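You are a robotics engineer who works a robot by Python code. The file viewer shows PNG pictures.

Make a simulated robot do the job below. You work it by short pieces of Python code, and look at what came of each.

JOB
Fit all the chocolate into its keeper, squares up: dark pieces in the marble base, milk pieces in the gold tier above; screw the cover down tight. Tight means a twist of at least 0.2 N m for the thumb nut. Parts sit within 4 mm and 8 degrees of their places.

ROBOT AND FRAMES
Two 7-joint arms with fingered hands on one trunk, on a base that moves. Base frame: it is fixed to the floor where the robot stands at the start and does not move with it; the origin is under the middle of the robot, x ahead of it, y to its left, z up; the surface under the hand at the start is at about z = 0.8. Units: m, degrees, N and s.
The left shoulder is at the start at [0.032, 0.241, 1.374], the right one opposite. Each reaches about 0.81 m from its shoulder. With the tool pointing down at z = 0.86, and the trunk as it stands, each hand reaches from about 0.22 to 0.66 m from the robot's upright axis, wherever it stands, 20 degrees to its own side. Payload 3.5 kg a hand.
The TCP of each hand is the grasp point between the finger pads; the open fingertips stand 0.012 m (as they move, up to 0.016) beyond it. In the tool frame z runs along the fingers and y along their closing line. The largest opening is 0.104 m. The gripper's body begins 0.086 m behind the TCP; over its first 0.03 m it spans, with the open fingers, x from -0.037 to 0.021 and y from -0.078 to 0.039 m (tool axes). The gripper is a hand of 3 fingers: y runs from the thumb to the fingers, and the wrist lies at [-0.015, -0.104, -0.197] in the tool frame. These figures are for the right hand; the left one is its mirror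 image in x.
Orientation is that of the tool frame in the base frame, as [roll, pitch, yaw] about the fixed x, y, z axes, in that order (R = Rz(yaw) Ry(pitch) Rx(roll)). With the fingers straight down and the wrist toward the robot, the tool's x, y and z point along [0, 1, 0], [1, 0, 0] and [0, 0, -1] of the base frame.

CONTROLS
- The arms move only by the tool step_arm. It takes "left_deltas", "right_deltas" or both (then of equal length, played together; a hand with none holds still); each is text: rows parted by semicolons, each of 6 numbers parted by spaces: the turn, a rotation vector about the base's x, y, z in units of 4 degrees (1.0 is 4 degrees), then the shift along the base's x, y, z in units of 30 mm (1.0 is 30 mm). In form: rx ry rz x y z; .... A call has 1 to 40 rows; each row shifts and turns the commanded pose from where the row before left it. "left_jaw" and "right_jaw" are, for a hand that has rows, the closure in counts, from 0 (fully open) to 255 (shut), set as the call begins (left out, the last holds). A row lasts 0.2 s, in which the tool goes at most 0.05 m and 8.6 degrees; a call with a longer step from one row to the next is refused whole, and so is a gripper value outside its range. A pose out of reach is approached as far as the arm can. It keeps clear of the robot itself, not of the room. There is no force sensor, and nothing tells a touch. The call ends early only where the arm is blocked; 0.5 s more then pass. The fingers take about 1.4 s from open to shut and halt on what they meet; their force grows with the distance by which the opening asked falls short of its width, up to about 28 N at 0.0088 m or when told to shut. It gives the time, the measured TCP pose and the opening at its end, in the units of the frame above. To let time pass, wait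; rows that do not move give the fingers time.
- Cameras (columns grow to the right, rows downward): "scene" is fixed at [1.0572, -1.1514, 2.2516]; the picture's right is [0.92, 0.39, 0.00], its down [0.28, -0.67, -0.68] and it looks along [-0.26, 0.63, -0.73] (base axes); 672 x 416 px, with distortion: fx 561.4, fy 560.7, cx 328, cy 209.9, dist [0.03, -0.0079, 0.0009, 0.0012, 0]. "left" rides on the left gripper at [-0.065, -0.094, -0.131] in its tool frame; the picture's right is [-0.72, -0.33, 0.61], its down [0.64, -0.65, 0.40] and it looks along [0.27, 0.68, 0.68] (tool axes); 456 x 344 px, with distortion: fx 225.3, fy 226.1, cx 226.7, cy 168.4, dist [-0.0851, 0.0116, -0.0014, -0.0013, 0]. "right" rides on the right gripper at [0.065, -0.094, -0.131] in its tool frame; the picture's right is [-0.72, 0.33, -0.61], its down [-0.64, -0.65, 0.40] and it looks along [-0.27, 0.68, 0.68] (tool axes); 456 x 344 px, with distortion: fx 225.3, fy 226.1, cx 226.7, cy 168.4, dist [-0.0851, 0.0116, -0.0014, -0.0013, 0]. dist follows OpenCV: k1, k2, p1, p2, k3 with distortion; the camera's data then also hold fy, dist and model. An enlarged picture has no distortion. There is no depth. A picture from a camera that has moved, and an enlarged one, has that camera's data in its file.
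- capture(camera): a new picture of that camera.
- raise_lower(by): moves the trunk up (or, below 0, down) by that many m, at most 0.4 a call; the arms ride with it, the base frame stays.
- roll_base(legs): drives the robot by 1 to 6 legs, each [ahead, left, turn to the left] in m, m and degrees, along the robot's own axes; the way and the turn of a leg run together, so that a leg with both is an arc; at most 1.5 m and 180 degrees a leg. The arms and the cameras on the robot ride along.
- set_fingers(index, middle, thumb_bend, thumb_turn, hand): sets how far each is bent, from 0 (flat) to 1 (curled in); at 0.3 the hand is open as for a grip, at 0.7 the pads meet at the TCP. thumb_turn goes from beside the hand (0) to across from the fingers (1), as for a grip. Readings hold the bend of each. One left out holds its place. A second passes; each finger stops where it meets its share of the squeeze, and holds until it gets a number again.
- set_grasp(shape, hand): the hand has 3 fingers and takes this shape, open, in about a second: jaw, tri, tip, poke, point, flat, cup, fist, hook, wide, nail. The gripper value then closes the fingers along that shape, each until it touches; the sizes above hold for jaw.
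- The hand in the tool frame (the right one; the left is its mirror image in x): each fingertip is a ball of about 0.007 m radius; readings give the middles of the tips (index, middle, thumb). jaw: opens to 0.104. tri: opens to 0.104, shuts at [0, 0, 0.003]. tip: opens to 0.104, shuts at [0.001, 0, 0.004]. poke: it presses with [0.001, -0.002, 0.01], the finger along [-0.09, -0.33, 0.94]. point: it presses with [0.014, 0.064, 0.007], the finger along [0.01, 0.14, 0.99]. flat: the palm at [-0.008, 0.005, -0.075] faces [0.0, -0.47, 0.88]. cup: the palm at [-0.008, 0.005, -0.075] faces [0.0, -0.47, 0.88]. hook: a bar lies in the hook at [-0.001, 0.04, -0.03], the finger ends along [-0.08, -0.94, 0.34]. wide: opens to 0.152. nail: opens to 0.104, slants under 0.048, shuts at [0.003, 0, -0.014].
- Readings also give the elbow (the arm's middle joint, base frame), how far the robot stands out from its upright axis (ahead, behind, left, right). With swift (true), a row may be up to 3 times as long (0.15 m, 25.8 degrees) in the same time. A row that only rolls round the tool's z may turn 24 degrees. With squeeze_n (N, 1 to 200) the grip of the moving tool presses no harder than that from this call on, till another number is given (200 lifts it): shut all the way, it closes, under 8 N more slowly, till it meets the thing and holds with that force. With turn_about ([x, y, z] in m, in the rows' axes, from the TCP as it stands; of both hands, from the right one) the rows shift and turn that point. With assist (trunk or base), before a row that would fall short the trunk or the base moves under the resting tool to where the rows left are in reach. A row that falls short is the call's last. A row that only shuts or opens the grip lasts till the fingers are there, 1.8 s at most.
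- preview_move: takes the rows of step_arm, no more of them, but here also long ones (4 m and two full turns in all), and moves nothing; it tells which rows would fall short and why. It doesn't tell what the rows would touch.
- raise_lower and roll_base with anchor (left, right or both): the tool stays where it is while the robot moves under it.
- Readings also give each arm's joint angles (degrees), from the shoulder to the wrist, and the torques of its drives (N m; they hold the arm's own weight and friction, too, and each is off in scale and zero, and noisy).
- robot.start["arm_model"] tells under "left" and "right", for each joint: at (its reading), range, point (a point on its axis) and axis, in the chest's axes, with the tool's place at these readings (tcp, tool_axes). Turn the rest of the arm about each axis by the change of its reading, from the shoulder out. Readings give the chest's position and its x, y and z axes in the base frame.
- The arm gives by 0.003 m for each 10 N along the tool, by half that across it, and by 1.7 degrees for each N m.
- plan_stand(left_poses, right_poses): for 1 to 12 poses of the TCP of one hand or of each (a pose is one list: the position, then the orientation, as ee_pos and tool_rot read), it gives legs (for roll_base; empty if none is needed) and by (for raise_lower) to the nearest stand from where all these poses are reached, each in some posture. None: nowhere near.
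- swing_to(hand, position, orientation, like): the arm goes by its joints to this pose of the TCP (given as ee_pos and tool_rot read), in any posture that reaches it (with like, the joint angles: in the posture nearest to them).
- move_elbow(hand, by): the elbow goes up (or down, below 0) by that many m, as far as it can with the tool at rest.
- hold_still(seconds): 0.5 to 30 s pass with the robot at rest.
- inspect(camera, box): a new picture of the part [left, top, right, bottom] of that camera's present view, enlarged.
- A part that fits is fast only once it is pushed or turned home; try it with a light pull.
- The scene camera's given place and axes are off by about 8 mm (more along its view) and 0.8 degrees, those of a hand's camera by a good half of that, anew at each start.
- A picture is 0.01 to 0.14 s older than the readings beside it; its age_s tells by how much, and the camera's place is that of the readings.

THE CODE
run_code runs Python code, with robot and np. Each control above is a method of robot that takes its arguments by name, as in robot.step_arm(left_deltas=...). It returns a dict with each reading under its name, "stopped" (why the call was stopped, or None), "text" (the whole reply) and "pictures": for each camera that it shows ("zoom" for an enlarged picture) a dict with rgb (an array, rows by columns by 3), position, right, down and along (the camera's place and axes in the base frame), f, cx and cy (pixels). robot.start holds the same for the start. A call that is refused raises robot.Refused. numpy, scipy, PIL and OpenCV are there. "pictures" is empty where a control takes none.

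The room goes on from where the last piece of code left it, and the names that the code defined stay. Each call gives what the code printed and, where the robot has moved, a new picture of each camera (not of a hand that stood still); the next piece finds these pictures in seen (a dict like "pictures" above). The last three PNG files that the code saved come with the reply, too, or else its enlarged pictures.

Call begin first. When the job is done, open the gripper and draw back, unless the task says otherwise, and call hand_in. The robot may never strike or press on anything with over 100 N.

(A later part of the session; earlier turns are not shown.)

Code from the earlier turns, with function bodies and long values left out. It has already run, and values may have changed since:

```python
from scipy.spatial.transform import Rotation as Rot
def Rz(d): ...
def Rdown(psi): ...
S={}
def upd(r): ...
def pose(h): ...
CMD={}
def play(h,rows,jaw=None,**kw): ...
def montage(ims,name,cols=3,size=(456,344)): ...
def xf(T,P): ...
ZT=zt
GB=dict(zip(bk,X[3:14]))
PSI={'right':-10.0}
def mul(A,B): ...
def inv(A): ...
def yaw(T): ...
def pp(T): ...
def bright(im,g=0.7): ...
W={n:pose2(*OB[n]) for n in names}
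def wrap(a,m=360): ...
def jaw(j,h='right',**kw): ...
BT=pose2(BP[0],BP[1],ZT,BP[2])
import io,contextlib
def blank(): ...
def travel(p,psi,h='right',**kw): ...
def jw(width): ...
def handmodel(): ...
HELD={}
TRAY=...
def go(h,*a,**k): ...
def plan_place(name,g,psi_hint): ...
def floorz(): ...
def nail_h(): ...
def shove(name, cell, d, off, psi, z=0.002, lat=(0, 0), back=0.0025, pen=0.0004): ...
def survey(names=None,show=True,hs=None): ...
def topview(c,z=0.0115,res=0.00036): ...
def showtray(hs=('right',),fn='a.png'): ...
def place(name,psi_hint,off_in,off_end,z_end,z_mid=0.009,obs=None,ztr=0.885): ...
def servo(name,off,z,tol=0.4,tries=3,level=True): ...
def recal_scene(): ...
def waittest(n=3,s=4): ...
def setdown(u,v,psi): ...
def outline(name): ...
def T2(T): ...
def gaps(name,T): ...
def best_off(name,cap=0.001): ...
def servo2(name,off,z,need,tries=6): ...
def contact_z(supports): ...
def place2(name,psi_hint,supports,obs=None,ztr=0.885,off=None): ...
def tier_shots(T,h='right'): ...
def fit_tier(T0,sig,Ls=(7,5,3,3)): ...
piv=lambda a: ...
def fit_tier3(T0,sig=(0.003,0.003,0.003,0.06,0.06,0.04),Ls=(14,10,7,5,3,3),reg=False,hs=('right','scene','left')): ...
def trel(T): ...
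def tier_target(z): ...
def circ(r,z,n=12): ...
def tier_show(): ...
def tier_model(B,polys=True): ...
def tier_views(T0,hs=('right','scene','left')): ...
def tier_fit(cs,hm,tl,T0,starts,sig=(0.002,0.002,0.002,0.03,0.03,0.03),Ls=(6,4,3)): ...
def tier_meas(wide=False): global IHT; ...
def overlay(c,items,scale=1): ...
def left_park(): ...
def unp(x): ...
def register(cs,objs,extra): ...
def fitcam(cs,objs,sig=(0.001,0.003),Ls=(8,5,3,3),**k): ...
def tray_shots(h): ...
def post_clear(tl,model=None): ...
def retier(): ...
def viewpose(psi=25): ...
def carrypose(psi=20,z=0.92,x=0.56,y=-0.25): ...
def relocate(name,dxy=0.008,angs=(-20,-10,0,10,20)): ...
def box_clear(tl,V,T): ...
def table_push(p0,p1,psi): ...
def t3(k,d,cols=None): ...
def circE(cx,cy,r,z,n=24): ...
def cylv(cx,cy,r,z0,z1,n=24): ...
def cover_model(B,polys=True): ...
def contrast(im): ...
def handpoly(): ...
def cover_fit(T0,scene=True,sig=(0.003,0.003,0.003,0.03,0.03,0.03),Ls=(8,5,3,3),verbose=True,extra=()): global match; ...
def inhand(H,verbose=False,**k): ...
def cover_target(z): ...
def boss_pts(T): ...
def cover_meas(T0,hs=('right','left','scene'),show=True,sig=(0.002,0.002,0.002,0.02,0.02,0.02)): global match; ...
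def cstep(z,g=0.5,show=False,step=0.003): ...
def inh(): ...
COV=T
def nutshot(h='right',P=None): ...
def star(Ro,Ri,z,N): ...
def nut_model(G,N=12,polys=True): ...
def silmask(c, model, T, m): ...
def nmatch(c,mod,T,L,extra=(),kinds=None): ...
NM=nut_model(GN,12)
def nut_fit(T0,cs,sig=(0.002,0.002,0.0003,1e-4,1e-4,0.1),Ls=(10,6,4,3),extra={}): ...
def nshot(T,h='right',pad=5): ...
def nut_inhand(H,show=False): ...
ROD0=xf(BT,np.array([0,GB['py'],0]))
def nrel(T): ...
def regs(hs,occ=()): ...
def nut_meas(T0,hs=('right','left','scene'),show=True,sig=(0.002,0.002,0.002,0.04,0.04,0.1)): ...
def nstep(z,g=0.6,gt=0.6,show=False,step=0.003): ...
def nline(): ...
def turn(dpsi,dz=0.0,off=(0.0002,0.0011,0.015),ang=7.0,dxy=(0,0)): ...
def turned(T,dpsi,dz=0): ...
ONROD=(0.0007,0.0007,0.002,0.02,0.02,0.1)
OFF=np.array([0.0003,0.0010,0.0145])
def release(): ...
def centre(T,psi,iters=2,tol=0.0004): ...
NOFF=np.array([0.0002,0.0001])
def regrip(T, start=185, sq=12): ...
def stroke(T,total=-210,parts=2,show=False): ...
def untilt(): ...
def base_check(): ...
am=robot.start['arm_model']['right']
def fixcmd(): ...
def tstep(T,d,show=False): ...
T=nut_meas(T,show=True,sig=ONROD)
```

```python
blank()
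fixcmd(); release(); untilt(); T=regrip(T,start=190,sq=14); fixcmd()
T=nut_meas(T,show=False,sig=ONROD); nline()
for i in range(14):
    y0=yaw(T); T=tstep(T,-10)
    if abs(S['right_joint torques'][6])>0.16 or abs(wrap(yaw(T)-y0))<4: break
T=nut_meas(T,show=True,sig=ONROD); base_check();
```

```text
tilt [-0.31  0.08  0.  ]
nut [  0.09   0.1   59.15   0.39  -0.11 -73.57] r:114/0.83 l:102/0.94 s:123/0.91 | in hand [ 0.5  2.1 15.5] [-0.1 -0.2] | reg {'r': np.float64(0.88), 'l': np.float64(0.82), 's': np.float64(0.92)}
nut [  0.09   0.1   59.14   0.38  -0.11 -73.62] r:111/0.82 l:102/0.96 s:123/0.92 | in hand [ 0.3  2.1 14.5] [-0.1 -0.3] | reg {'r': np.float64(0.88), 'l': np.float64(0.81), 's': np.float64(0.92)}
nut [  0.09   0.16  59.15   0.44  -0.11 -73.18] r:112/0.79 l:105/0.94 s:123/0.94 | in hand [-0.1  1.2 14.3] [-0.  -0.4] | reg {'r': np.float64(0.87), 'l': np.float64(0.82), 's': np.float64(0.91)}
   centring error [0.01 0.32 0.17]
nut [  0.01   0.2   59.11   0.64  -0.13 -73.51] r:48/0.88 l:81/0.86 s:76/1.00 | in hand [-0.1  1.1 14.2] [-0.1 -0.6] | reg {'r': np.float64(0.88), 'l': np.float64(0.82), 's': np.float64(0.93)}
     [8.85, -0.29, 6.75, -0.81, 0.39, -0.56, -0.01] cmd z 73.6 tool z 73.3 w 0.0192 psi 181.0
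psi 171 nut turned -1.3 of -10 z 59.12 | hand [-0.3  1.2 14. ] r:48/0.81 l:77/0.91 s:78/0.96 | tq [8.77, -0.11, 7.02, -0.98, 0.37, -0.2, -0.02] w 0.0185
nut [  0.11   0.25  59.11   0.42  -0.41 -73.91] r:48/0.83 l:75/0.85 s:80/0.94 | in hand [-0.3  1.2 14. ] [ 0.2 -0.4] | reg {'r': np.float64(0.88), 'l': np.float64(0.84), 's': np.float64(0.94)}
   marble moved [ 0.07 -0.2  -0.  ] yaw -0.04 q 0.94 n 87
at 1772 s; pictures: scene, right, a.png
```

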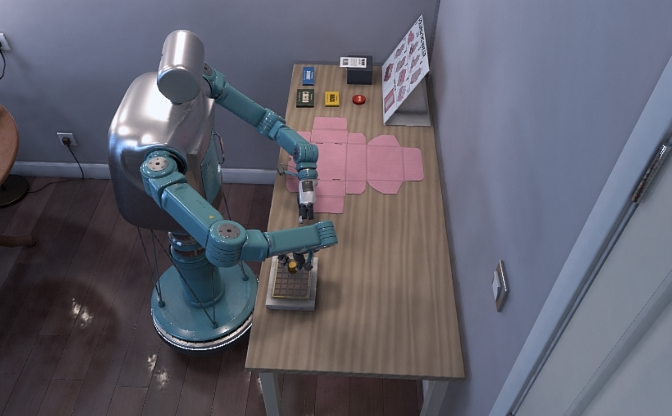

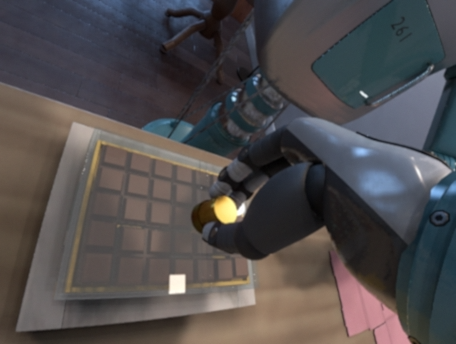

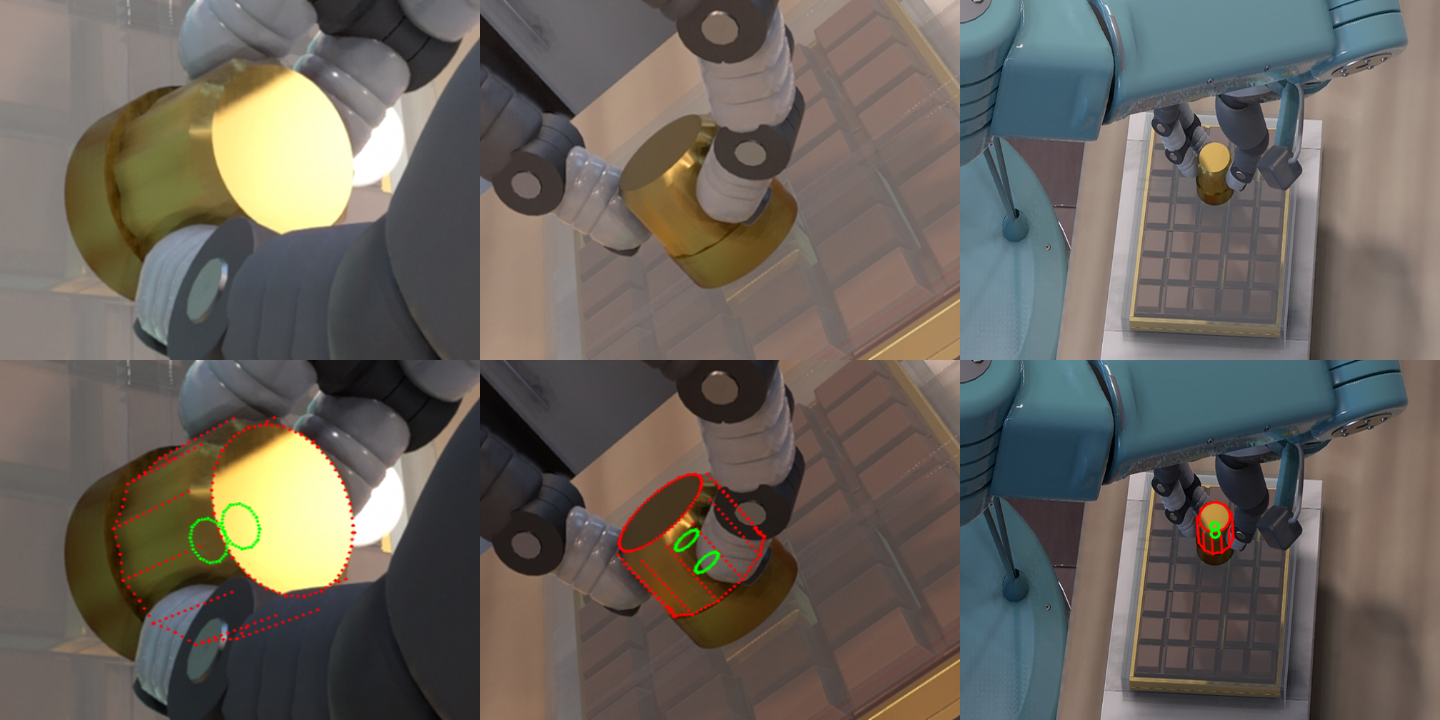

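```python
blank()
def yaw_scan(T,cs):
    hm=handmodel(); tl=pose('right'); sc=[]; offs=np.arange(-15,15,1.5)
    for o in offs:
        Tt=(T[0],Rz(o)@T[1]); s=0;n=0
        for c in cs:
            if c['cam']=='scene': continue
            m=nmatch(c,NM,Tt,4,extra=[(hm,tl)] if c['cam']!='right' else (),kinds=(1,))
            if m is None or len(m['idx'])<4: continue
            r=m['off']-np.median(m['off']); s+=(np.minimum(r**2,2.0)*m['w']).sum(); n+=m['w'].sum()
        sc.append(s/max(n,1e-6))
    sc=np.array(sc); return offs[sc.argmin()],sc.min(),sc.max()
FR=[]
def tstep2(T,d):
    turn(d,dz=0.0003*d/360,off=OFF)
    with contextlib.redirect_stdout(io.StringIO()): T=nut_meas(turned(T,d),show=False,sig=ONROD)
    o,a,b=yaw_scan(T,nut_meas.cs); ft=np.array(S['right_fingertips'])*1000
    print('psi %.0f z %.2f flute %.1f (%.2f/%.2f) in-hand %.1f'%(PSI['right'],nrel(T)[2],(yaw(T)+o)%30,a,b,(yaw(T)+o-PSI['right'])%30),'| tq',S['right_joint torques'],'w',S['right_width'],'tips x',ft[:,0].round(1))
    FR.append(nut_meas.cs); return (T[0],Rz(o)@T[1])
print(yaw_scan(T,nut_meas.cs),yaw(T)%30)
for i in range(5):
    T=tstep2(T,-7)
    if abs(S['right_joint torques'][6])>0.2: break
montage([bright(f[0]['rgb']) for f in FR[-4:]]+[bright(f[1]['rgb']) for f in FR[-4:]],'a.png',min(4,len(FR)),(400,300))
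```

```text
(np.float64(0.0), np.float64(0.5829782907194514), np.float64(1.5120208595852824)) 16.085333380148228
psi 164 z 59.13 flute 13.9 (0.63/1.39) in-hand 30.0 | tq [7.94, 0.69, 6.35, -0.14, 0.52, -0.62, 0.02] w 0.0168 tips x [ 8.8 -8.  -2.5]
psi 157 z 59.08 flute 6.0 (0.54/1.23) in-hand 29.1 | tq [7.41, 1.26, 5.88, -0.28, 0.42, -0.79, 0.14] w 0.0166 tips x [ 9.  -8.  -3.3]
psi 150 z 59.09 flute 27.9 (0.73/1.46) in-hand 27.9 | tq [7.61, 1.62, 6.28, -0.8, 0.18, -0.58, 0.05] w 0.0165 tips x [ 9. -8. -2.]
psi 143 z 59.07 flute 21.6 (0.69/1.53) in-hand 28.6 | tq [6.97, 1.36, 5.99, -0.39, 0.38, -1.01, 0.18] w 0.0165 tips x [ 9.  -8.  -1.2]
psi 136 z 59.19 flute 16.3 (0.78/1.55) in-hand 0.4 | tq [6.82, 1.02, 6.21, 0.43, 0.56, -0.7, 0.16] w 0.0165 tips x [ 9.  -8.  -1.2]
at 1775 s; pictures: scene, right, a.png
```

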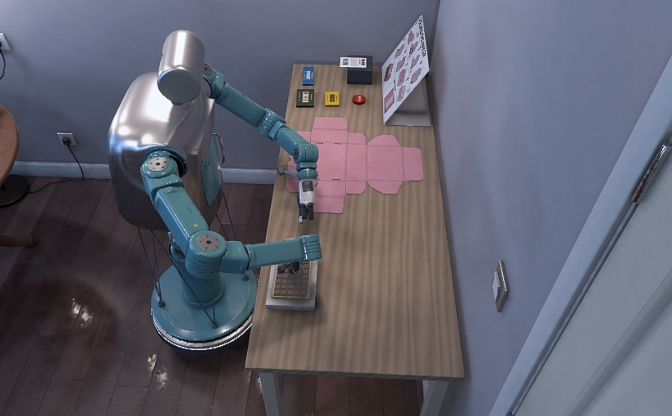

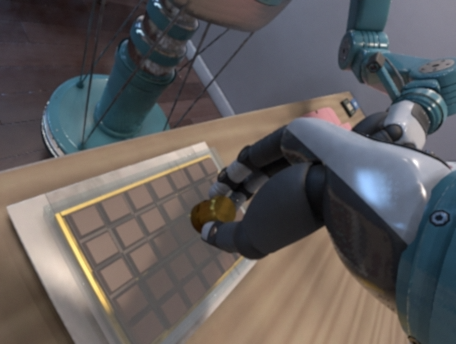

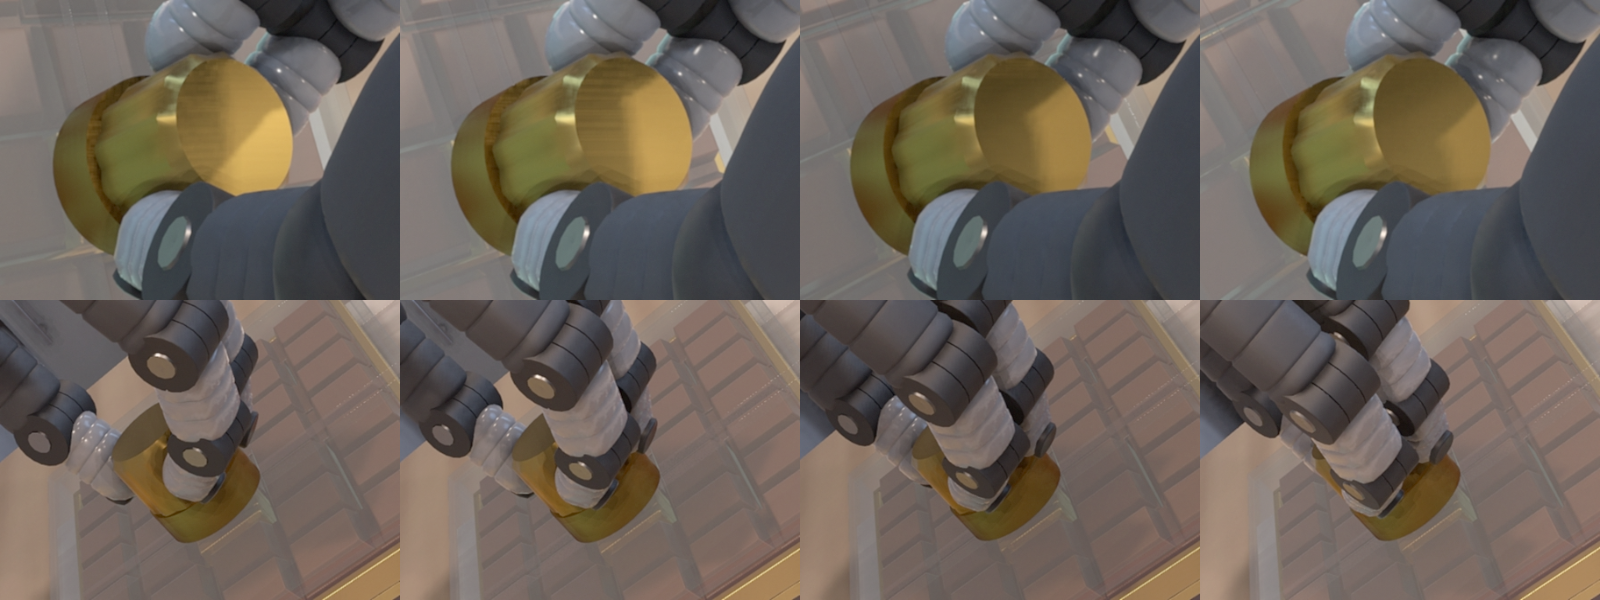

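```python
blank()
jaw(255,squeeze_n=200); print(S['right_width'],S['right_fingertips'],S['right_joint torques'])
for i in range(8):
    T=tstep2(T,-7)
    if abs(S['right_joint torques'][6])>0.36: break
base_check()
montage([bright(f[0]['rgb']) for f in FR[-4:]]+[bright(f[1]['rgb']) for f in FR[-4:]],'a.png',min(4,len(FR)),(400,300))
```

```text
0.0152 [[0.0098, 0.0149, 0.0034], [-0.0087, 0.0135, 0.0044], [-0.0012, -0.0162, 0.0027]] [6.59, 0.09, 5.88, -0.2, 0.67, -0.97, 0.15]
psi 129 z 58.67 flute 9.6 (0.59/1.31) in-hand 0.6 | tq [6.11, 0.95, 5.77, 0.7, 0.64, -1.05, 0.26] w 0.014 tips x [10.  -9.7 -1.2]
psi 122 z 58.69 flute 7.4 (0.56/1.12) in-hand 5.4 | tq [5.73, 0.96, 5.95, 0.5, 0.77, -1.03, 0.2] w 0.0142 tips x [11.  -9.7 -2.1]
psi 115 z 58.69 flute 27.4 (0.62/1.14) in-hand 2.5 | tq [5.41, 1.72, 5.61, 1.22, 0.71, -1.13, 0.31] w 0.0137 tips x [ 9.5 -7.6 -1.1]
psi 108 z 59.08 flute 24.0 (0.70/1.42) in-hand 6.1 | tq [5.28, 1.25, 4.93, 1.45, 0.81, -1.58, 0.35] w 0.0136 tips x [ 9.5 -7.6 -1.1]
psi 101 z 59.12 flute 18.9 (0.65/1.47) in-hand 7.9 | tq [5.12, 0.15, 5.18, 1.03, 0.86, -1.29, 0.32] w 0.0136 tips x [ 9.5 -7.6 -2.3]
psi 94 z 59.15 flute 12.9 (0.74/1.42) in-hand 8.9 | tq [5.12, 0.04, 5.49, 1.82, 0.91, -0.63, 0.35] w 0.0139 tips x [ 8.  -7.6 -2.3]
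psi 87 z 59.09 flute 11.4 (0.70/1.36) in-hand 14.4 | tq [5.15, 0.7, 6.51, 0.93, 0.58, -0.23, 0.25] w 0.0142 tips x [ 7.6 -8.1  7.5]
ERR None [-2.23308529  4.99242151 -0.48334607]
Traceback (most recent call last):
  File "code152", line 4, in <module>
    T=tstep2(T,-7)
  File "code151", line 15, in tstep2
    turn(d,dz=0.0003*d/360,off=OFF)
    ~~~~^^^^^^^^^^^^^^^^^^^^^^^^^^^
  File "code141", line 7, in turn
    if r['stopped'] or np.linalg.norm(pose('right')[0]-pp_)>0.005: print('ERR',r['stopped'],(pose('right')[0]-pp_)*1000); raise RuntimeError(r['text'])
                                                                                                                          ^^^^^^^^^^^^^^^^^^^^^^^^^^^^^
RuntimeError: clock: 1781.0
left_ee_pos: [0.5192, -0.0691, 0.8966]
left_tool_rot: [158.8, 0.5, 30.7]
left_width: 0.0
left_shape: fist
left_bend: [1.0, 1.0, 0.85, 0.84]
left_fingertips: [[-0.0053, -0.0049, -0.0581], [0.0087, -0.0071, -0.0577], [-0.0205, 0.0183, -0.0182]]
left_joint angles: [54.6, 6.9, -57.1, 89.4, 62.7, -53.0, -21.7]
left_joint torques: [11.34, -3.23, 4.31, 4.38, 0.36, 0.64, 0.12]
left_elbow: [0.2287, 0.248, 0.9745]
right_ee_pos: [0.5377, -0.226, 0.8724]
right_tool_rot: [179.9, -0.3, 169.8]
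right_width: 0.0126
right_shape: tri
right_bend: [0.7, 0.7, 0.77, 0.95]
right_fingertips: [[0.0063, 0.0092, 0.0017], [-0.0094, 0.0088, 0.0019], [0.0138, 0.007, -0.0056]]
right_joint angles: [97.8, 78.1, -110.1, 113.2, 104.2, -38.4, -36.9]
right_joint torques: [5.14, 4.02, 6.78, -1.98, -0.49, -0.66, -0.13]
right_elbow: [0.3691, -0.5404, 1.161]
right joints allow a turn about the tool's z of: [160.0, -170.0]
trunk travel left (down, up): [-0.271, 0.483]
robot x, y, heading: [0.0316, -0.0979, 20.0]
stands out: [0.508, 0.24, 0.321, 0.596]
chest position: [0.0833, -0.0759, 1.1776]
chest axes: [[0.9281, 0.3401, -0.1515], [-0.3443, 0.9389, -0.0011], [0.1419, 0.0532, 0.9885]]
at 1781 s; pictures: scene, right
```

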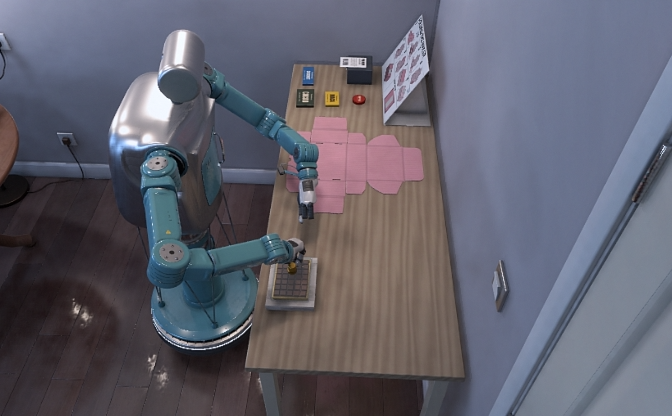

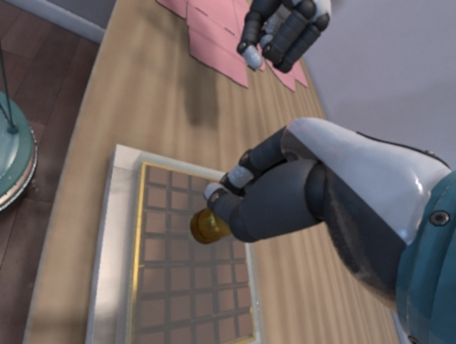

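```python
blank()
jaw(jw(0.045),squeeze_n=5); print(S['right_width'],S['right_fingertips'],S['right_joint torques'])
jaw(jw(0.045),squeeze_n=5); print(S['right_width'],S['right_fingertips'],S['right_joint torques'])
print(pose('right')[0],CMD['right'][0],ROD0,PSI)
Tb=base_check()
T=nut_meas(T,show=True,sig=ONROD); print(yaw_scan(T,nut_meas.cs),yaw(T)%30)
```

```text
0.0467 [[0.0097, 0.0299, 0.0036], [-0.0086, 0.03, 0.0041], [0.0004, -0.031, 0.0033]] [5.33, -0.82, 7.16, 0.1, 0.17, 0.49, -0.02]
0.0463 [[0.0097, 0.0299, 0.0036], [-0.0086, 0.03, 0.0041], [0.0004, -0.031, 0.0033]] [5.46, -0.55, 7.02, 0.12, 0.17, 0.47, -0.01]
[ 0.539  -0.2327  0.8737] [ 0.53993309 -0.23099242  0.87288335] [ 0.53999783 -0.22956271  0.79939602] {'right': np.float64(79.9525015551628), 'left': 20.0}
   marble moved [-0.06 -3.04 -0.  ] yaw 0.37 q 1.00 n 84
nut [   0.17   -1.32   58.55    0.07   -0.43 -138.85] r:82/0.34 l:88/0.97 s:122/0.38 | in hand [-0.7 -0.2 15.2] [ 0.1 -0.3] | reg {'r': np.float64(0.54), 'l': np.float64(0.82), 's': np.float64(0.52)}
(np.float64(0.0), np.float64(0.8857063527080704), np.float64(1.2436905849403774)) 11.14851103199166
at 1783 s; pictures: scene, right, a.png
```

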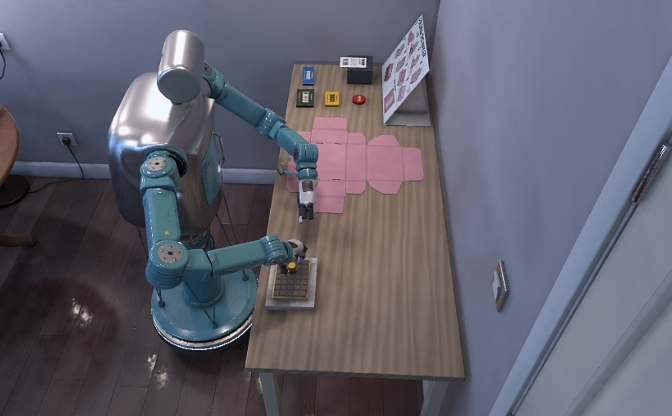

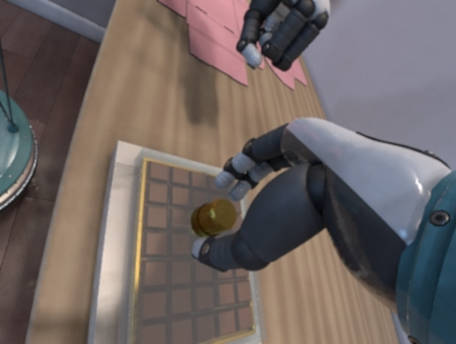

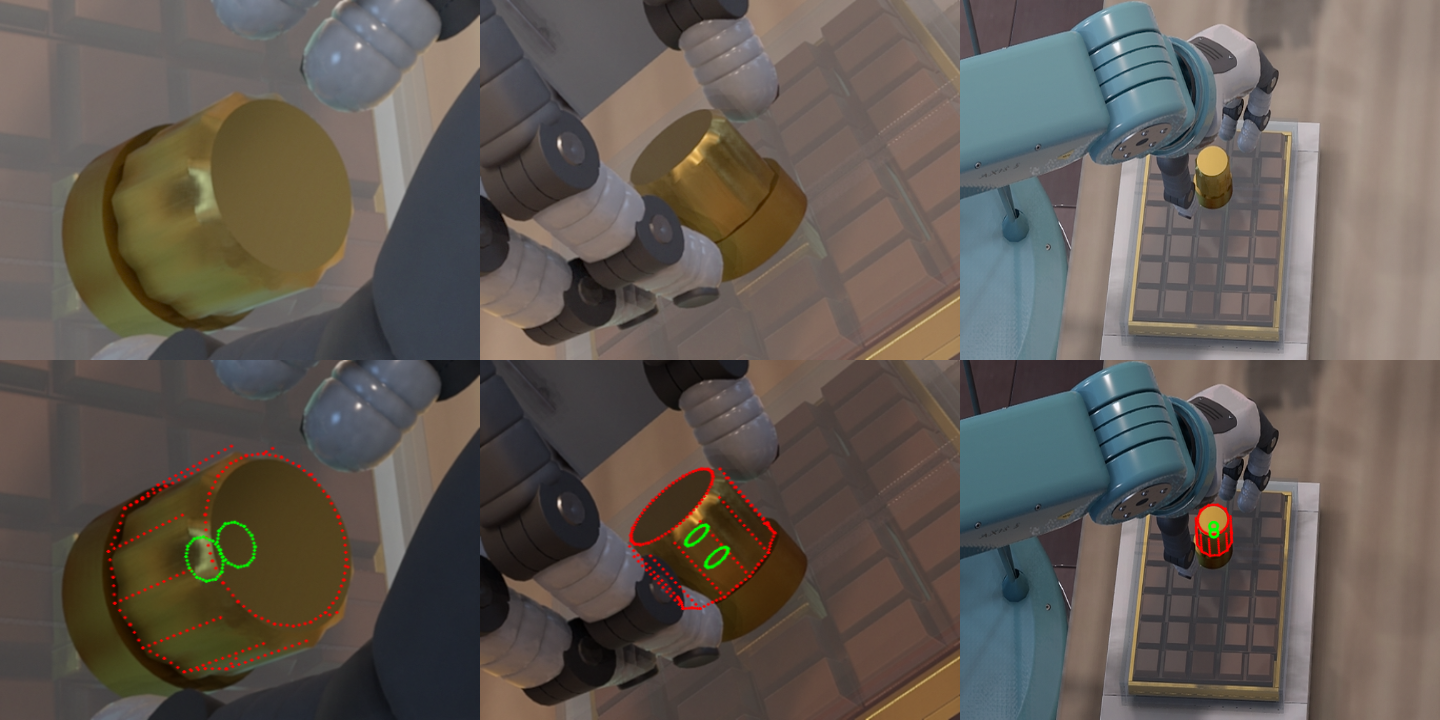

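```python
blank()
BT_orig=(BT[0].copy(),BT[1].copy())
def shift_world(Tb):
    global BT,COV,ROD0
    D=mul(Tb,inv(BT)); BT=Tb; COV=mul(D,COV); ROD0=xf(BT,np.array([0,GB['py'],0]))
    TRAY['T']=mul(D,TRAY['T']); TRAY['static']=[(m,mul(D,t),k) for m,t,k in TRAY['static']]
    for n in W: W[n]=mul(D,W[n])
    return D
Tb0=(BT[0]+[0.00005,-0.00013,0],Rz(-0.03)@BT[1])   # the same fit before the slip
D=shift_world(mul(mul(Tb,inv(Tb0)),BT))
T=(np.r_[ROD0[:2],ZT+0.059],T[1])
T=nut_meas(T,show=True,sig=ONROD); print(yaw_scan(T,nut_meas.cs),yaw(T)%30)
def jac(q,chest_p=None,chest_R=None):
    chest_p=np.array(S['chest position']); chest_R=np.array(S['chest axes']).T
    Tm=(np.zeros(3),np.eye(3)); pts=[];axs=[]
    for i in range(7):
        p=xf(Tm,np.array(am['point'][i])); a=Tm[1]@np.array(am['axis'][i]); a/=np.linalg.norm(a); pts.append(p); axs.append(a)
        R=Rot.from_rotvec(a*np.radians(q[i]-am['at'][i])).as_matrix(); Tm=mul((p-R@p,R),Tm)
    tcp=xf(Tm,np.array(am['tcp'])); C=(chest_p,chest_R); tcp=xf(C,tcp)
    Jm=np.array([np.r_[np.cross(chest_R@a,tcp-xf(C,p)),chest_R@a] for p,a in zip(pts,axs)])
    return Jm,tcp
Jm,tcp=jac(S['right_joint angles']); print(tcp,pose('right')[0]); print(Jm.round(3))
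sig_t=np.array([.5,.5,.4,.4,.12,.15,.035])
def wrench(tq,tq0,Jm):
    d=(np.array(tq)-np.array(tq0))/sig_t; A=Jm/sig_t[:,None]; P=np.diag(1/np.array([15,15,15,.08,.08,1.])**2)
    Cv=np.linalg.inv(A.T@A+P); w=Cv@A.T@d; return w,np.sqrt(np.diag(Cv))
w,sd=wrench([5.12,0.04,5.49,1.82,0.91,-0.63,0.35],S['right_joint torques'],Jm); print(w.round(2),sd.round(2))
```

```text
nut [   0.23   -0.11   59.07    0.31    0.02 -137.66] r:97/0.75 l:90/0.94 s:123/0.92 | in hand [-1.2 -1.2 14.5] [0.  0.1] | reg {'r': np.float64(0.9), 'l': np.float64(0.82), 's': np.float64(0.94)}
(np.float64(0.0), np.float64(0.18746292208154536), np.float64(1.2889053982201975)) 12.340650081427867
[ 0.53924381 -0.23145581  0.87157538] [ 0.539  -0.2327  0.8737]
[[ 0.284  0.104  0.354  0.344 -0.939  0.   ]
 [ 0.066 -0.357  0.001 -0.012 -0.005 -1.   ]
 [ 0.258  0.158  0.335  0.524 -0.852 -0.003]
 [-0.341  0.25   0.061  0.303  0.184  0.935]
 [-0.121  0.103  0.053  0.527  0.786 -0.325]
 [ 0.161  0.136  0.075  0.696 -0.618 -0.366]
 [-0.033  0.018  0.009  0.106  0.592 -0.799]]
[-6.6  -2.54  3.09 -0.01 -0.   -0.2 ] [0.7  0.93 1.24 0.08 0.08 0.07]
at 1783 s; pictures: a.png
```

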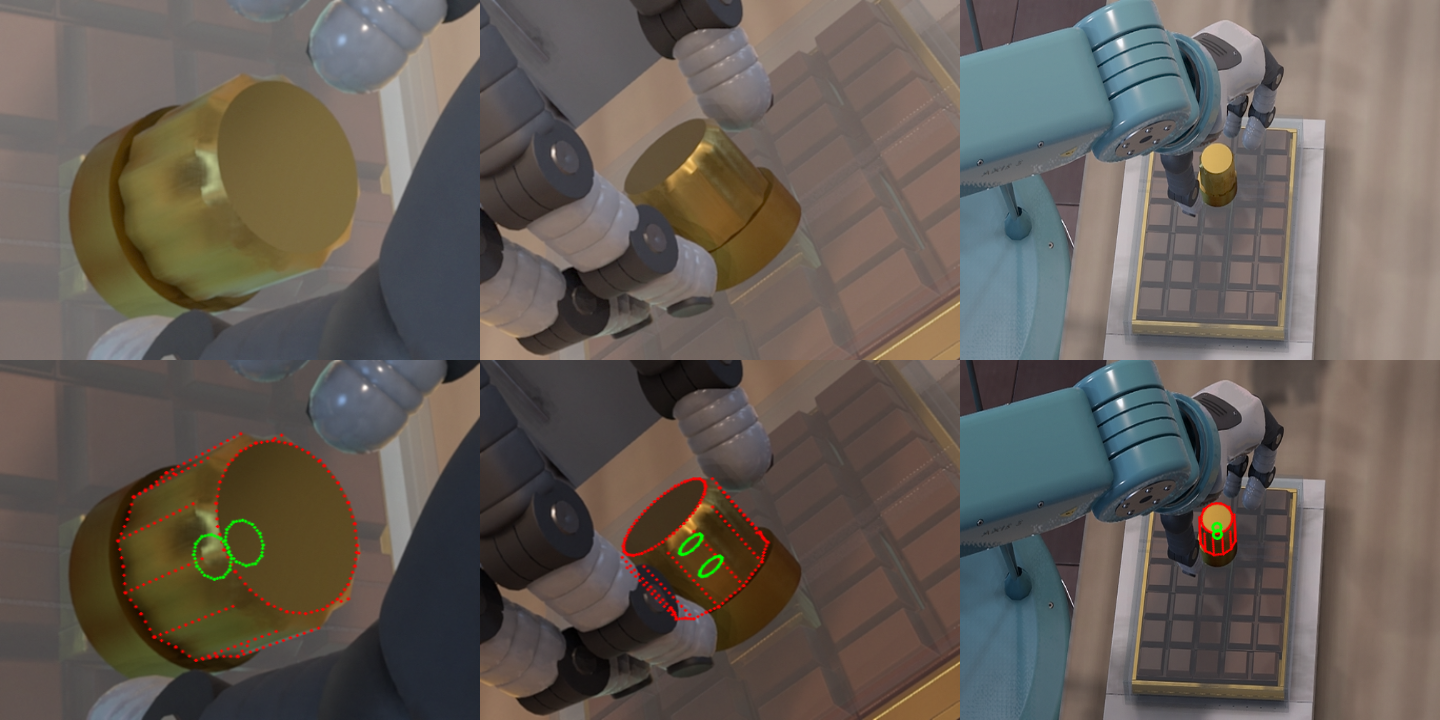

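```python
blank()
fixcmd()
FREE=[]
def rd(n=3):
    tq=[S['right_joint torques']]; q=[S['right_joint angles']]
    for i in range(n-1): upd(robot.hold_still(seconds=0.5)); tq.append(S['right_joint torques']); q.append(S['right_joint angles'])
    return np.mean(tq,0),np.mean(q,0),np.std(tq,0)
v=yaw(T)+15; PS0=v+30*np.round((62-v)/30); print(PS0)
travel(np.r_[ROD0[:2]+NOFF,T[0][2]]-Rdown(PS0+8)@OFF,PS0+8,ang=8); untilt()
T=centre(T,PS0); fixcmd()
for rep in range(2):
    turn(-8,off=OFF)
    for k in range(9):
        tq,q,sdv=rd(4); FREE.append((PSI['right'],tq,q)); print(round(PSI['right'],1),tq.round(2),sdv.round(2),q.round(0))
        if k<8: turn(-5,off=OFF)
    turn(48,off=OFF)
```

```text
57.34065008142787
   tilt [ 0.05 -0.36  0.  ]
nut [   0.22   -0.13   59.07    0.2    -0.13 -136.67] r:118/0.80 l:123/0.85 s:122/0.95 | in hand [ 0.3  1.  13.8] [ 0.1 -0.2] | reg {'r': np.float64(0.93), 'l': np.float64(0.82), 's': np.float64(0.95)}
nut [   0.2    -0.12   59.07    0.21   -0.13 -136.41] r:115/0.81 l:123/0.86 s:122/0.96 | in hand [ 0.2  0.7 13.9] [ 0.1 -0.1] | reg {'r': np.float64(0.93), 'l': np.float64(0.83), 's': np.float64(0.96)}
nut [   0.25   -0.15   59.07    0.21   -0.06 -136.76] r:116/0.81 l:112/0.88 s:122/0.96 | in hand [-0.6  0.  14.8] [ 0.1 -0.1] | reg {'r': np.float64(0.93), 'l': np.float64(0.84), 's': np.float64(0.94)}
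   centring error [ 0.3  -1.12 -0.3 ]
57.3 [ 4.69 -0.2   7.08  0.51 -0.03  0.63 -0.02] [0.21 0.39 0.06 0.14 0.02 0.05 0.01] [  97.   82. -110.  122.   72.  -35.    9.]
52.3 [ 4.76 -0.09  6.86  0.6  -0.12  0.65 -0.02] [0.15 0.24 0.03 0.05 0.04 0.05 0.01] [  96.   82. -110.  125.   64.  -36.   21.]
47.3 [ 4.66  0.17  6.96  0.67 -0.17  0.61 -0.01] [0.17 0.27 0.16 0.15 0.04 0.03 0.01] [  95.   82. -109.  126.   57.  -38.   31.]
42.3 [ 4.53  0.1   6.83  0.74 -0.2   0.52 -0.03] [0.19 0.3  0.07 0.05 0.04 0.03 0.02] [  94.   82. -108.  128.   51.  -41.   40.]
37.3 [ 4.62  0.14  6.76  0.84 -0.26  0.46 -0.02] [0.26 0.4  0.06 0.09 0.03 0.03 0.03] [  93.   81. -108.  130.   46.  -45.   49.]
32.3 [ 4.65  0.68  6.53  0.69 -0.3   0.44 -0.03] [0.08 0.2  0.11 0.08 0.03 0.04 0.01] [  92.   81. -107.  131.   42.  -48.   57.]
27.3 [ 4.61 -0.49  6.68  0.65 -0.37  0.33 -0.02] [0.24 0.38 0.11 0.14 0.04 0.03 0.02] [  99.   80. -114.  133.   39.  -52.   66.]
22.3 [ 4.75 -0.32  6.6   0.8  -0.42  0.26 -0.03] [0.15 0.32 0.06 0.02 0.03 0.05 0.02] [  98.   78. -113.  134.   36.  -56.   73.]
17.3 [ 4.9  -0.39  6.4   0.83 -0.45  0.18 -0.03] [0.17 0.19 0.19 0.07 0.03 0.02 0.01] [  97.   77. -112.  135.   34.  -61.   79.]
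57.3 [ 4.74 -0.67  7.07  0.52 -0.02  0.62 -0.02] [0.13 0.32 0.13 0.2  0.02 0.04 0.02] [ 100.   82. -114.  123.   72.  -35.   10.]
52.3 [ 4.6  -0.7   6.93  0.51 -0.1   0.64 -0.02] [0.06 0.33 0.14 0.17 0.02 0.02 0.  ] [ 100.   82. -113.  125.   64.  -36.   21.]
47.3 [ 4.63 -0.75  6.86  0.66 -0.16  0.59 -0.02] [0.22 0.19 0.07 0.05 0.03 0.05 0.01] [  98.   82. -113.  127.   57.  -38.   31.]
42.3 [ 4.46 -0.48  6.76  0.68 -0.2   0.52 -0.02] [0.06 0.32 0.25 0.19 0.01 0.03 0.  ] [  97.   82. -112.  128.   51.  -41.   41.]
37.3 [ 4.66 -0.35  6.78  0.6  -0.26  0.48 -0.03] [0.22 0.18 0.13 0.11 0.02 0.03 0.03] [  96.   81. -111.  130.   46.  -44.   50.]
32.3 [ 4.57  0.03  6.55  0.78 -0.31  0.4  -0.05] [0.09 0.26 0.15 0.12 0.02 0.02 0.01] [  95.   80. -110.  131.   41.  -48.   58.]
27.3 [ 4.72  0.06  6.61  0.8  -0.38  0.36 -0.  ] [0.23 0.25 0.14 0.15 0.03 0.04 0.03] [  94.   80. -109.  132.   38.  -52.   65.]
22.3 [ 4.78  0.37  6.43  0.91 -0.42  0.26 -0.03] [0.18 0.24 0.12 0.18 0.03 0.05 0.02] [  93.   78. -109.  133.   36.  -57.   72.]
17.3 [ 4.68 -0.38  6.37  0.7  -0.42  0.22 -0.03] [0.16 0.27 0.04 0.09 0.03 0.03 0.01] [  97.   77. -113.  135.   34.  -61.   79.]
at 1826 s; pictures: scene, right
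```

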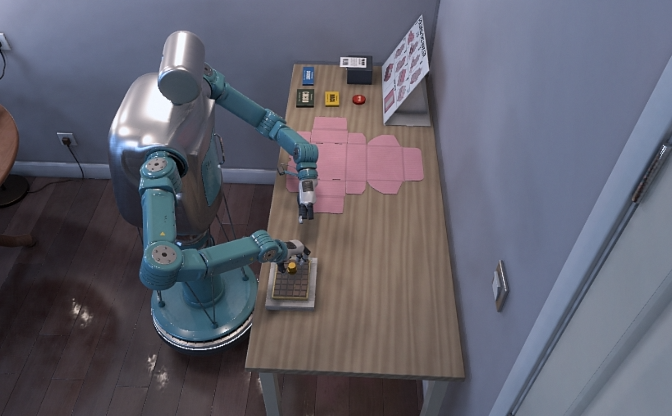

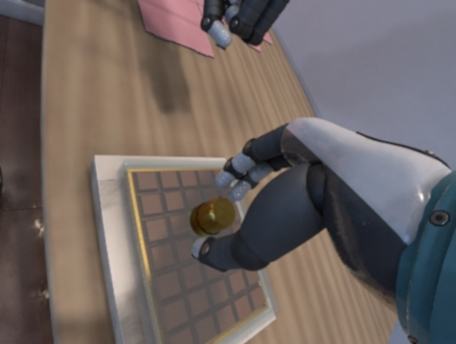

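```python
blank()
ps=np.array([f[0] for f in FREE]); TQ=np.array([f[1] for f in FREE]); QQ=np.array([f[2] for f in FREE])
def feat(psi,q): x=(psi-37)/20; return np.array([1,x,x*x,(q[0]-96)/3])
A=np.array([feat(p,q) for p,q in zip(ps,QQ)]); COEF=np.linalg.lstsq(A,TQ,rcond=None)[0]; print('baseline rms',(TQ-A@COEF).std(0).round(3))
sig_t=np.array([.2,.3,.15,.12,.035,.04,.015])
def wrench(tq,tq0,Jm):
    s=np.hypot(sig_t,0.05*(np.array(tq)-tq0)); d=(np.array(tq)-np.array(tq0))/s; A=Jm/s[:,None]; P=np.diag(1/np.array([15,15,15,.05,.05,1.])**2)
    Cv=np.linalg.inv(A.T@A+P); w=Cv@A.T@d; return w,np.sqrt(np.diag(Cv))
def feel(n=3,lab=''):
    tq,q,_=rd(n); Jm,_=jac(q); w,sd=wrench(tq,feat(PSI['right'],q)@COEF,Jm); R=pose('right')[1]; Ft=w[:3]@R; ft=np.array(S['right_fingertips'])*1000
    print(lab,'psi %.1f twist %.3f +-%.3f Ftool'%(PSI['right'],-w[5],sd[5]),Ft.round(1),'Mxy',w[3:5].round(2),'j7 %.2f'%tq[6],'w',S['right_width'],'tipx',ft[:,0].round(1),'tipz',ft[:,2].round(1))
    return -w[5],w[:3],Ft
def flute(T):
    with contextlib.redirect_stdout(io.StringIO()): T=nut_meas(T,show=False,sig=ONROD)
    o,a,b=yaw_scan(T,nut_meas.cs); T=(T[0],Rz(o)@T[1]); print('      flute %.1f (%.2f/%.2f) in-hand %.1f'%(yaw(T)%30,a,b,(yaw(T)-PSI['right'])%30),(nut_meas.H[0]*1000).round(1)); return T
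turn(-8,off=OFF); T=centre(T,PS0,iters=3); fixcmd(); feel(lab='open'); T=flute(T)
jaw(jw(0.029),squeeze_n=6); jaw(255,squeeze_n=6); jaw(255,squeeze_n=14); feel(lab='14N'); jaw(255,squeeze_n=200); feel(lab='max'); T=flute(T)
```

```text
baseline rms [0.062 0.121 0.062 0.058 0.012 0.02  0.008]
nut [   0.23   -0.14   59.08    0.2    -0.11 -136.94] r:112/0.67 l:123/0.85 s:122/0.93 | in hand [-0.7  0.6 14.6] [0.2 0. ] | reg {'r': np.float64(0.89), 'l': np.float64(0.86), 's': np.float64(0.94)}
nut [   0.23   -0.14   59.08    0.25   -0.11 -137.08] r:118/0.86 l:122/0.83 s:122/0.97 | in hand [ 0.2  1.1 14.6] [0.1 0. ] | reg {'r': np.float64(0.88), 'l': np.float64(0.86), 's': np.float64(0.94)}
   centring error [ 0.11  0.21 -0.14]
open psi 57.3 twist -0.017 +-0.035 Ftool [-0.1  0.3  0.4] Mxy [0.01 0.01] j7 -0.03 w 0.0463 tipx [ 9.7 -8.6  0.4] tipz [3.6 4.1 3.3]
      flute 12.9 (0.37/1.18) in-hand 15.6 [ 0.2  1.1 14.6]
14N psi 57.3 twist 0.009 +-0.035 Ftool [ 0.2 -3.3  0. ] Mxy [-0.    0.01] j7 -0.05 w 0.0161 tipx [ 8.8 -7.8 -1. ] tipz [3.9 5.  2.5]
max psi 57.3 twist -0.005 +-0.036 Ftool [ 2.7 -4.  -0.6] Mxy [-0.   -0.02] j7 0.02 w 0.0123 tipx [11.  -6.4 -0.1] tipz [4.2 3.4 1.6]
      flute 12.5 (0.42/1.14) in-hand 15.1 [ 2.5 -0.1 14.8]
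at 1834 s; pictures: scene, right
```

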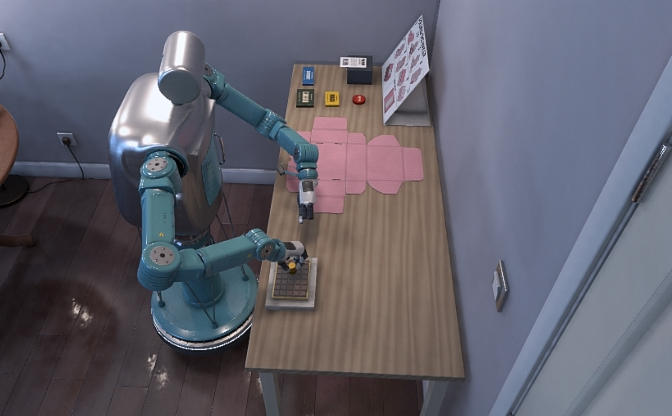

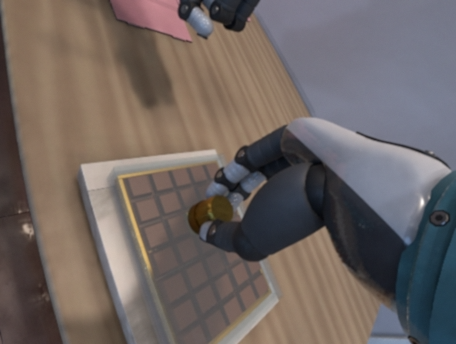

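```python
blank()
def twist_step(d,F=None,g=0.25):
    dxy=(0,0) if F is None else tuple(np.clip(-np.array(F[:2])*g*0.001,-0.0008,0.0008))
    p0,R0_=CMD['right']; c=p0+R0_@OFF; p=c+Rz(d)@(p0-c)+np.r_[dxy,0]
    r=play('right',[np.r_[0,0,d/4,(p-p0)/0.03]]); CMD['right']=(p,Rz(d)@R0_); PSI['right']+=d
    if r['stopped']: raise RuntimeError(r['text'])
F=None
for i in range(5):
    twist_step(-3,F); M,F,Ft=feel(2); T=flute(T)
    if S['right_fingertips'][2][0]>0.003 or M>0.4 or np.hypot(*F[:2])>8: break
```

```text
psi 54.3 twist 0.020 +-0.037 Ftool [ 4.6 -3.4 -0.6] Mxy [-0.01 -0.04] j7 0.11 w 0.0125 tipx [ 10.7 -14.    0.3] tipz [5.3 2.4 1.7]
      flute 12.5 (0.17/1.05) in-hand 18.2 [ 1.4  1.4 14.5]
 psi 51.3 twist -0.023 +-0.040 Ftool [8.1 0.9 0.9] Mxy [-0.01 -0.01] j7 0.24 w 0.0109 tipx [  9.6 -11.    1.3] tipz [5.2 3.2 1.6]
      flute 12.0 (0.12/1.21) in-hand 20.7 [ 4.7  0.7 14.7]
at 1836 s; pictures: scene, right
```

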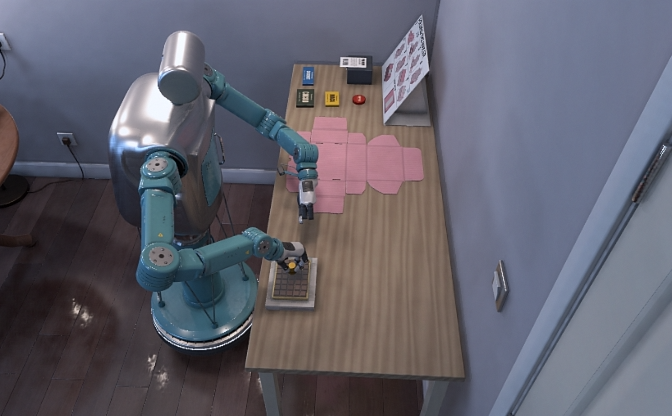

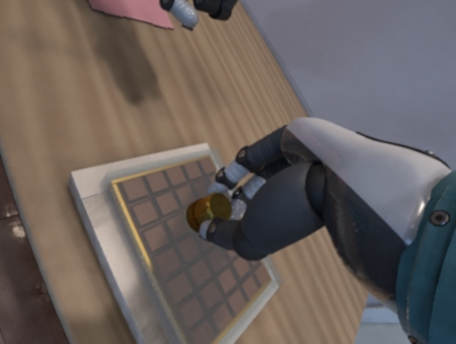

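```python
blank()
c=nshot(T,pad=25); cl=nshot(T,'left',pad=20); sc=nshot(T,'scene')
montage([bright(c['rgb']),bright(cl['rgb']),sc['rgb']],'a.png',3,(520,392))
jaw(jw(0.045),squeeze_n=5); feel(2,'open'); base_check(); T=flute(T)
```

```text
open psi 51.3 twist -0.021 +-0.035 Ftool [0.  0.3 0.3] Mxy [-0.    0.01] j7 -0.04 w 0.0472 tipx [ 8.9 -8.7 -0.3] tipz [4.2 4.4 3. ]
   marble moved [-0.1  -0.07 -0.  ] yaw -0.02 q 1.00 n 91
      flute 12.5 (0.25/1.19) in-hand 21.1 [ 0.5  0.5 14.7]
at 1838 s; pictures: scene, right, a.png
```

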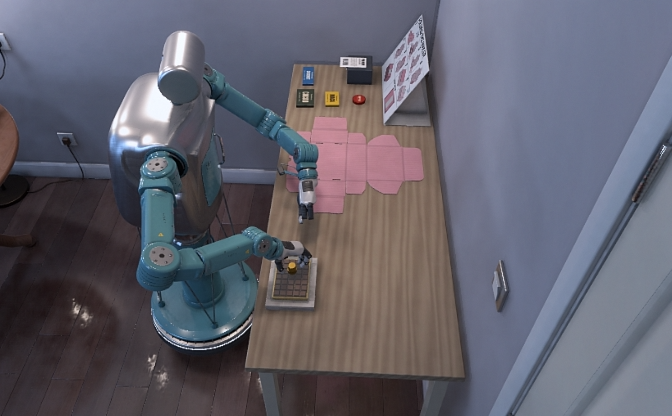

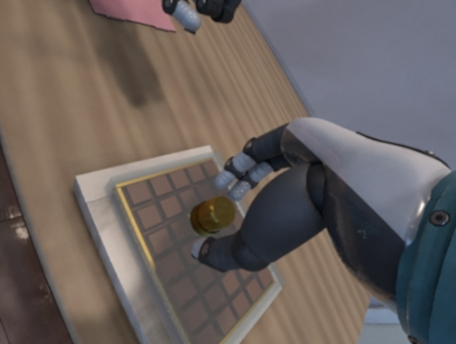

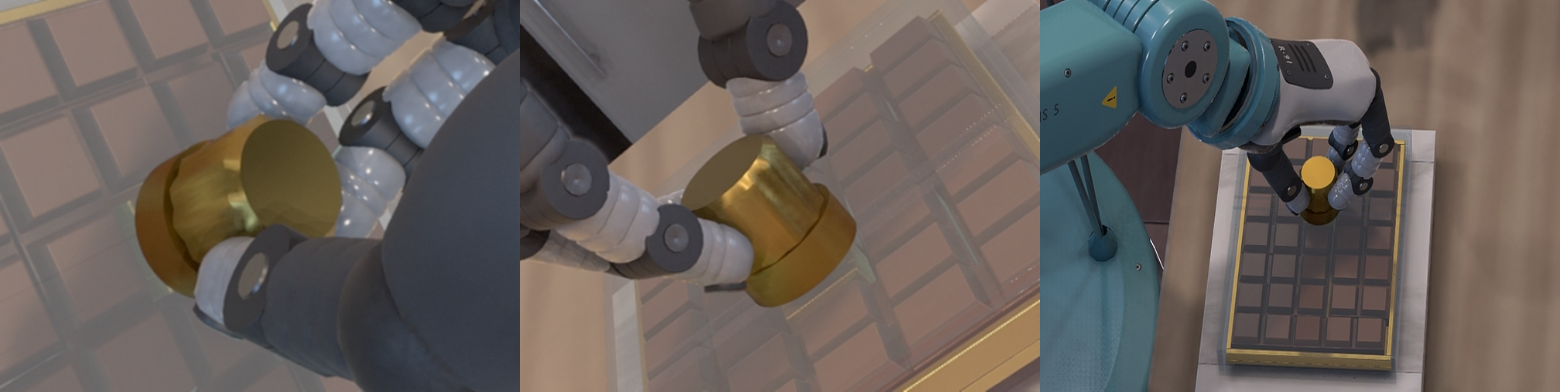

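```python
blank()
fixcmd(); travel(np.r_[ROD0[:2]+NOFF,T[0][2]]-Rdown(181)@OFF,181,ang=8); untilt()
LOG={171:[8.77,-0.11,7.02,-0.98,0.37,-0.2,-0.02],164:[7.94,0.69,6.35,-0.14,0.52,-0.62,0.02],157:[7.41,1.26,5.88,-0.28,0.42,-0.79,0.14],150:[7.61,1.62,6.28,-0.8,0.18,-0.58,0.05],143:[6.97,1.36,5.99,-0.39,0.38,-1.01,0.18],136:[6.82,1.02,6.21,0.43,0.56,-0.7,0.16],129:[6.11,0.95,5.77,0.7,0.64,-1.05,0.26],122:[5.73,0.96,5.95,0.5,0.77,-1.03,0.2],115:[5.41,1.72,5.61,1.22,0.71,-1.13,0.31],108:[5.28,1.25,4.93,1.45,0.81,-1.58,0.35],101:[5.12,0.15,5.18,1.03,0.86,-1.29,0.32],94:[5.12,0.04,5.49,1.82,0.91,-0.63,0.35],87:[5.15,0.7,6.51,0.93,0.58,-0.23,0.25]}
FL={171:16.1,164:13.9,157:6.0,150:-2.1,143:-8.4,136:-13.7,129:-20.4,122:-22.6,115:-32.6,108:-36,101:-41.1,94:-47.1,87:-48.6}
FREE2=[]
for psi in list(LOG)+[80,73,66]:
    twist_step(psi-PSI['right']) if abs(psi-PSI['right'])<8.5 else turn(psi-PSI['right'],off=OFF)
    tq,q,_=rd(4); FREE2.append((psi,tq,q,np.array(S['chest axes'])))
    if psi in LOG:
        Jm,_=jac(q); st=sig_t.copy(); sig_t=np.array([.3,.6,.25,.2,.05,.06,.025]); w,sd=wrench(LOG[psi],tq,Jm); sig_t=st
        print(psi,'flute',FL[psi],'twist %.3f +-%.3f'%(-w[5],sd[5]),'Ftool',(w[:3]@pose('right')[1]).round(1),'res',(np.array(LOG[psi])-tq-Jm@w).round(2))
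```

```text
tilt [0.3 0.  0. ]
171 flute 16.1 twist 0.053 +-0.038 Ftool [-0.8 -0.7 -0.5] res [-0.14  0.47  0.08 -0.11  0.01 -0.   -0.  ]
164 flute 13.9 twist 0.014 +-0.039 Ftool [ 0.9  1.5 -0. ] res [ 0.06  1.27  0.09  0.29 -0.01  0.02  0.  ]
157 flute 6.0 twist 0.100 +-0.040 Ftool [2.4 1.2 0.1] res [ 0.04  1.12 -0.09  0.01  0.01  0.01 -0.  ]
150 flute -2.1 twist 0.042 +-0.039 Ftool [ 2.  -0.7 -0.2] res [-0.01  1.13 -0.01  0.05  0.01  0.01 -0.  ]
143 flute -8.4 twist 0.082 +-0.041 Ftool [ 3.9  0.2 -0.8] res [-0.08  0.87 -0.02 -0.06  0.02  0.01 -0.01]
136 flute -13.7 twist 0.099 +-0.041 Ftool [ 2.8  1.2 -0.1] res [ 0.18  1.34  0.02  0.4  -0.02  0.03  0.  ]
129 flute -20.4 twist 0.127 +-0.043 Ftool [ 4.8  1.  -0.5] res [ 0.18  0.77 -0.07  0.23 -0.01  0.02  0.  ]
122 flute -22.6 twist 0.068 +-0.043 Ftool [ 4.7  0.7 -0.8] res [-0.09  0.97 -0.05 -0.05  0.02  0.01 -0.01]
115 flute -32.6 twist 0.142 +-0.045 Ftool [ 6.1 -0.3 -1. ] res [ 0.23  1.75 -0.13  0.39 -0.02  0.06  0.  ]
108 flute -36 twist 0.108 +-0.047 Ftool [ 8.2 -2.  -2.3] res [ 0.56  0.55 -0.46  0.27 -0.02  0.06  0.  ]
101 flute -41.1 twist 0.145 +-0.047 Ftool [ 7.1 -2.2 -2. ] res [ 0.43  0.34 -0.46  0.03  0.01  0.03 -0.  ]
94 flute -47.1 twist 0.226 +-0.048 Ftool [ 5.7 -0.4 -0.9] res [ 0.63  0.86 -0.48  0.42 -0.04  0.04  0.01]
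87 flute -48.6 twist 0.203 +-0.046 Ftool [ 3.5 -2.2 -2.1] res [ 0.07  1.15 -0.07  0.22 -0.02  0.02  0.  ]
at 1878 s; pictures: scene, right
```

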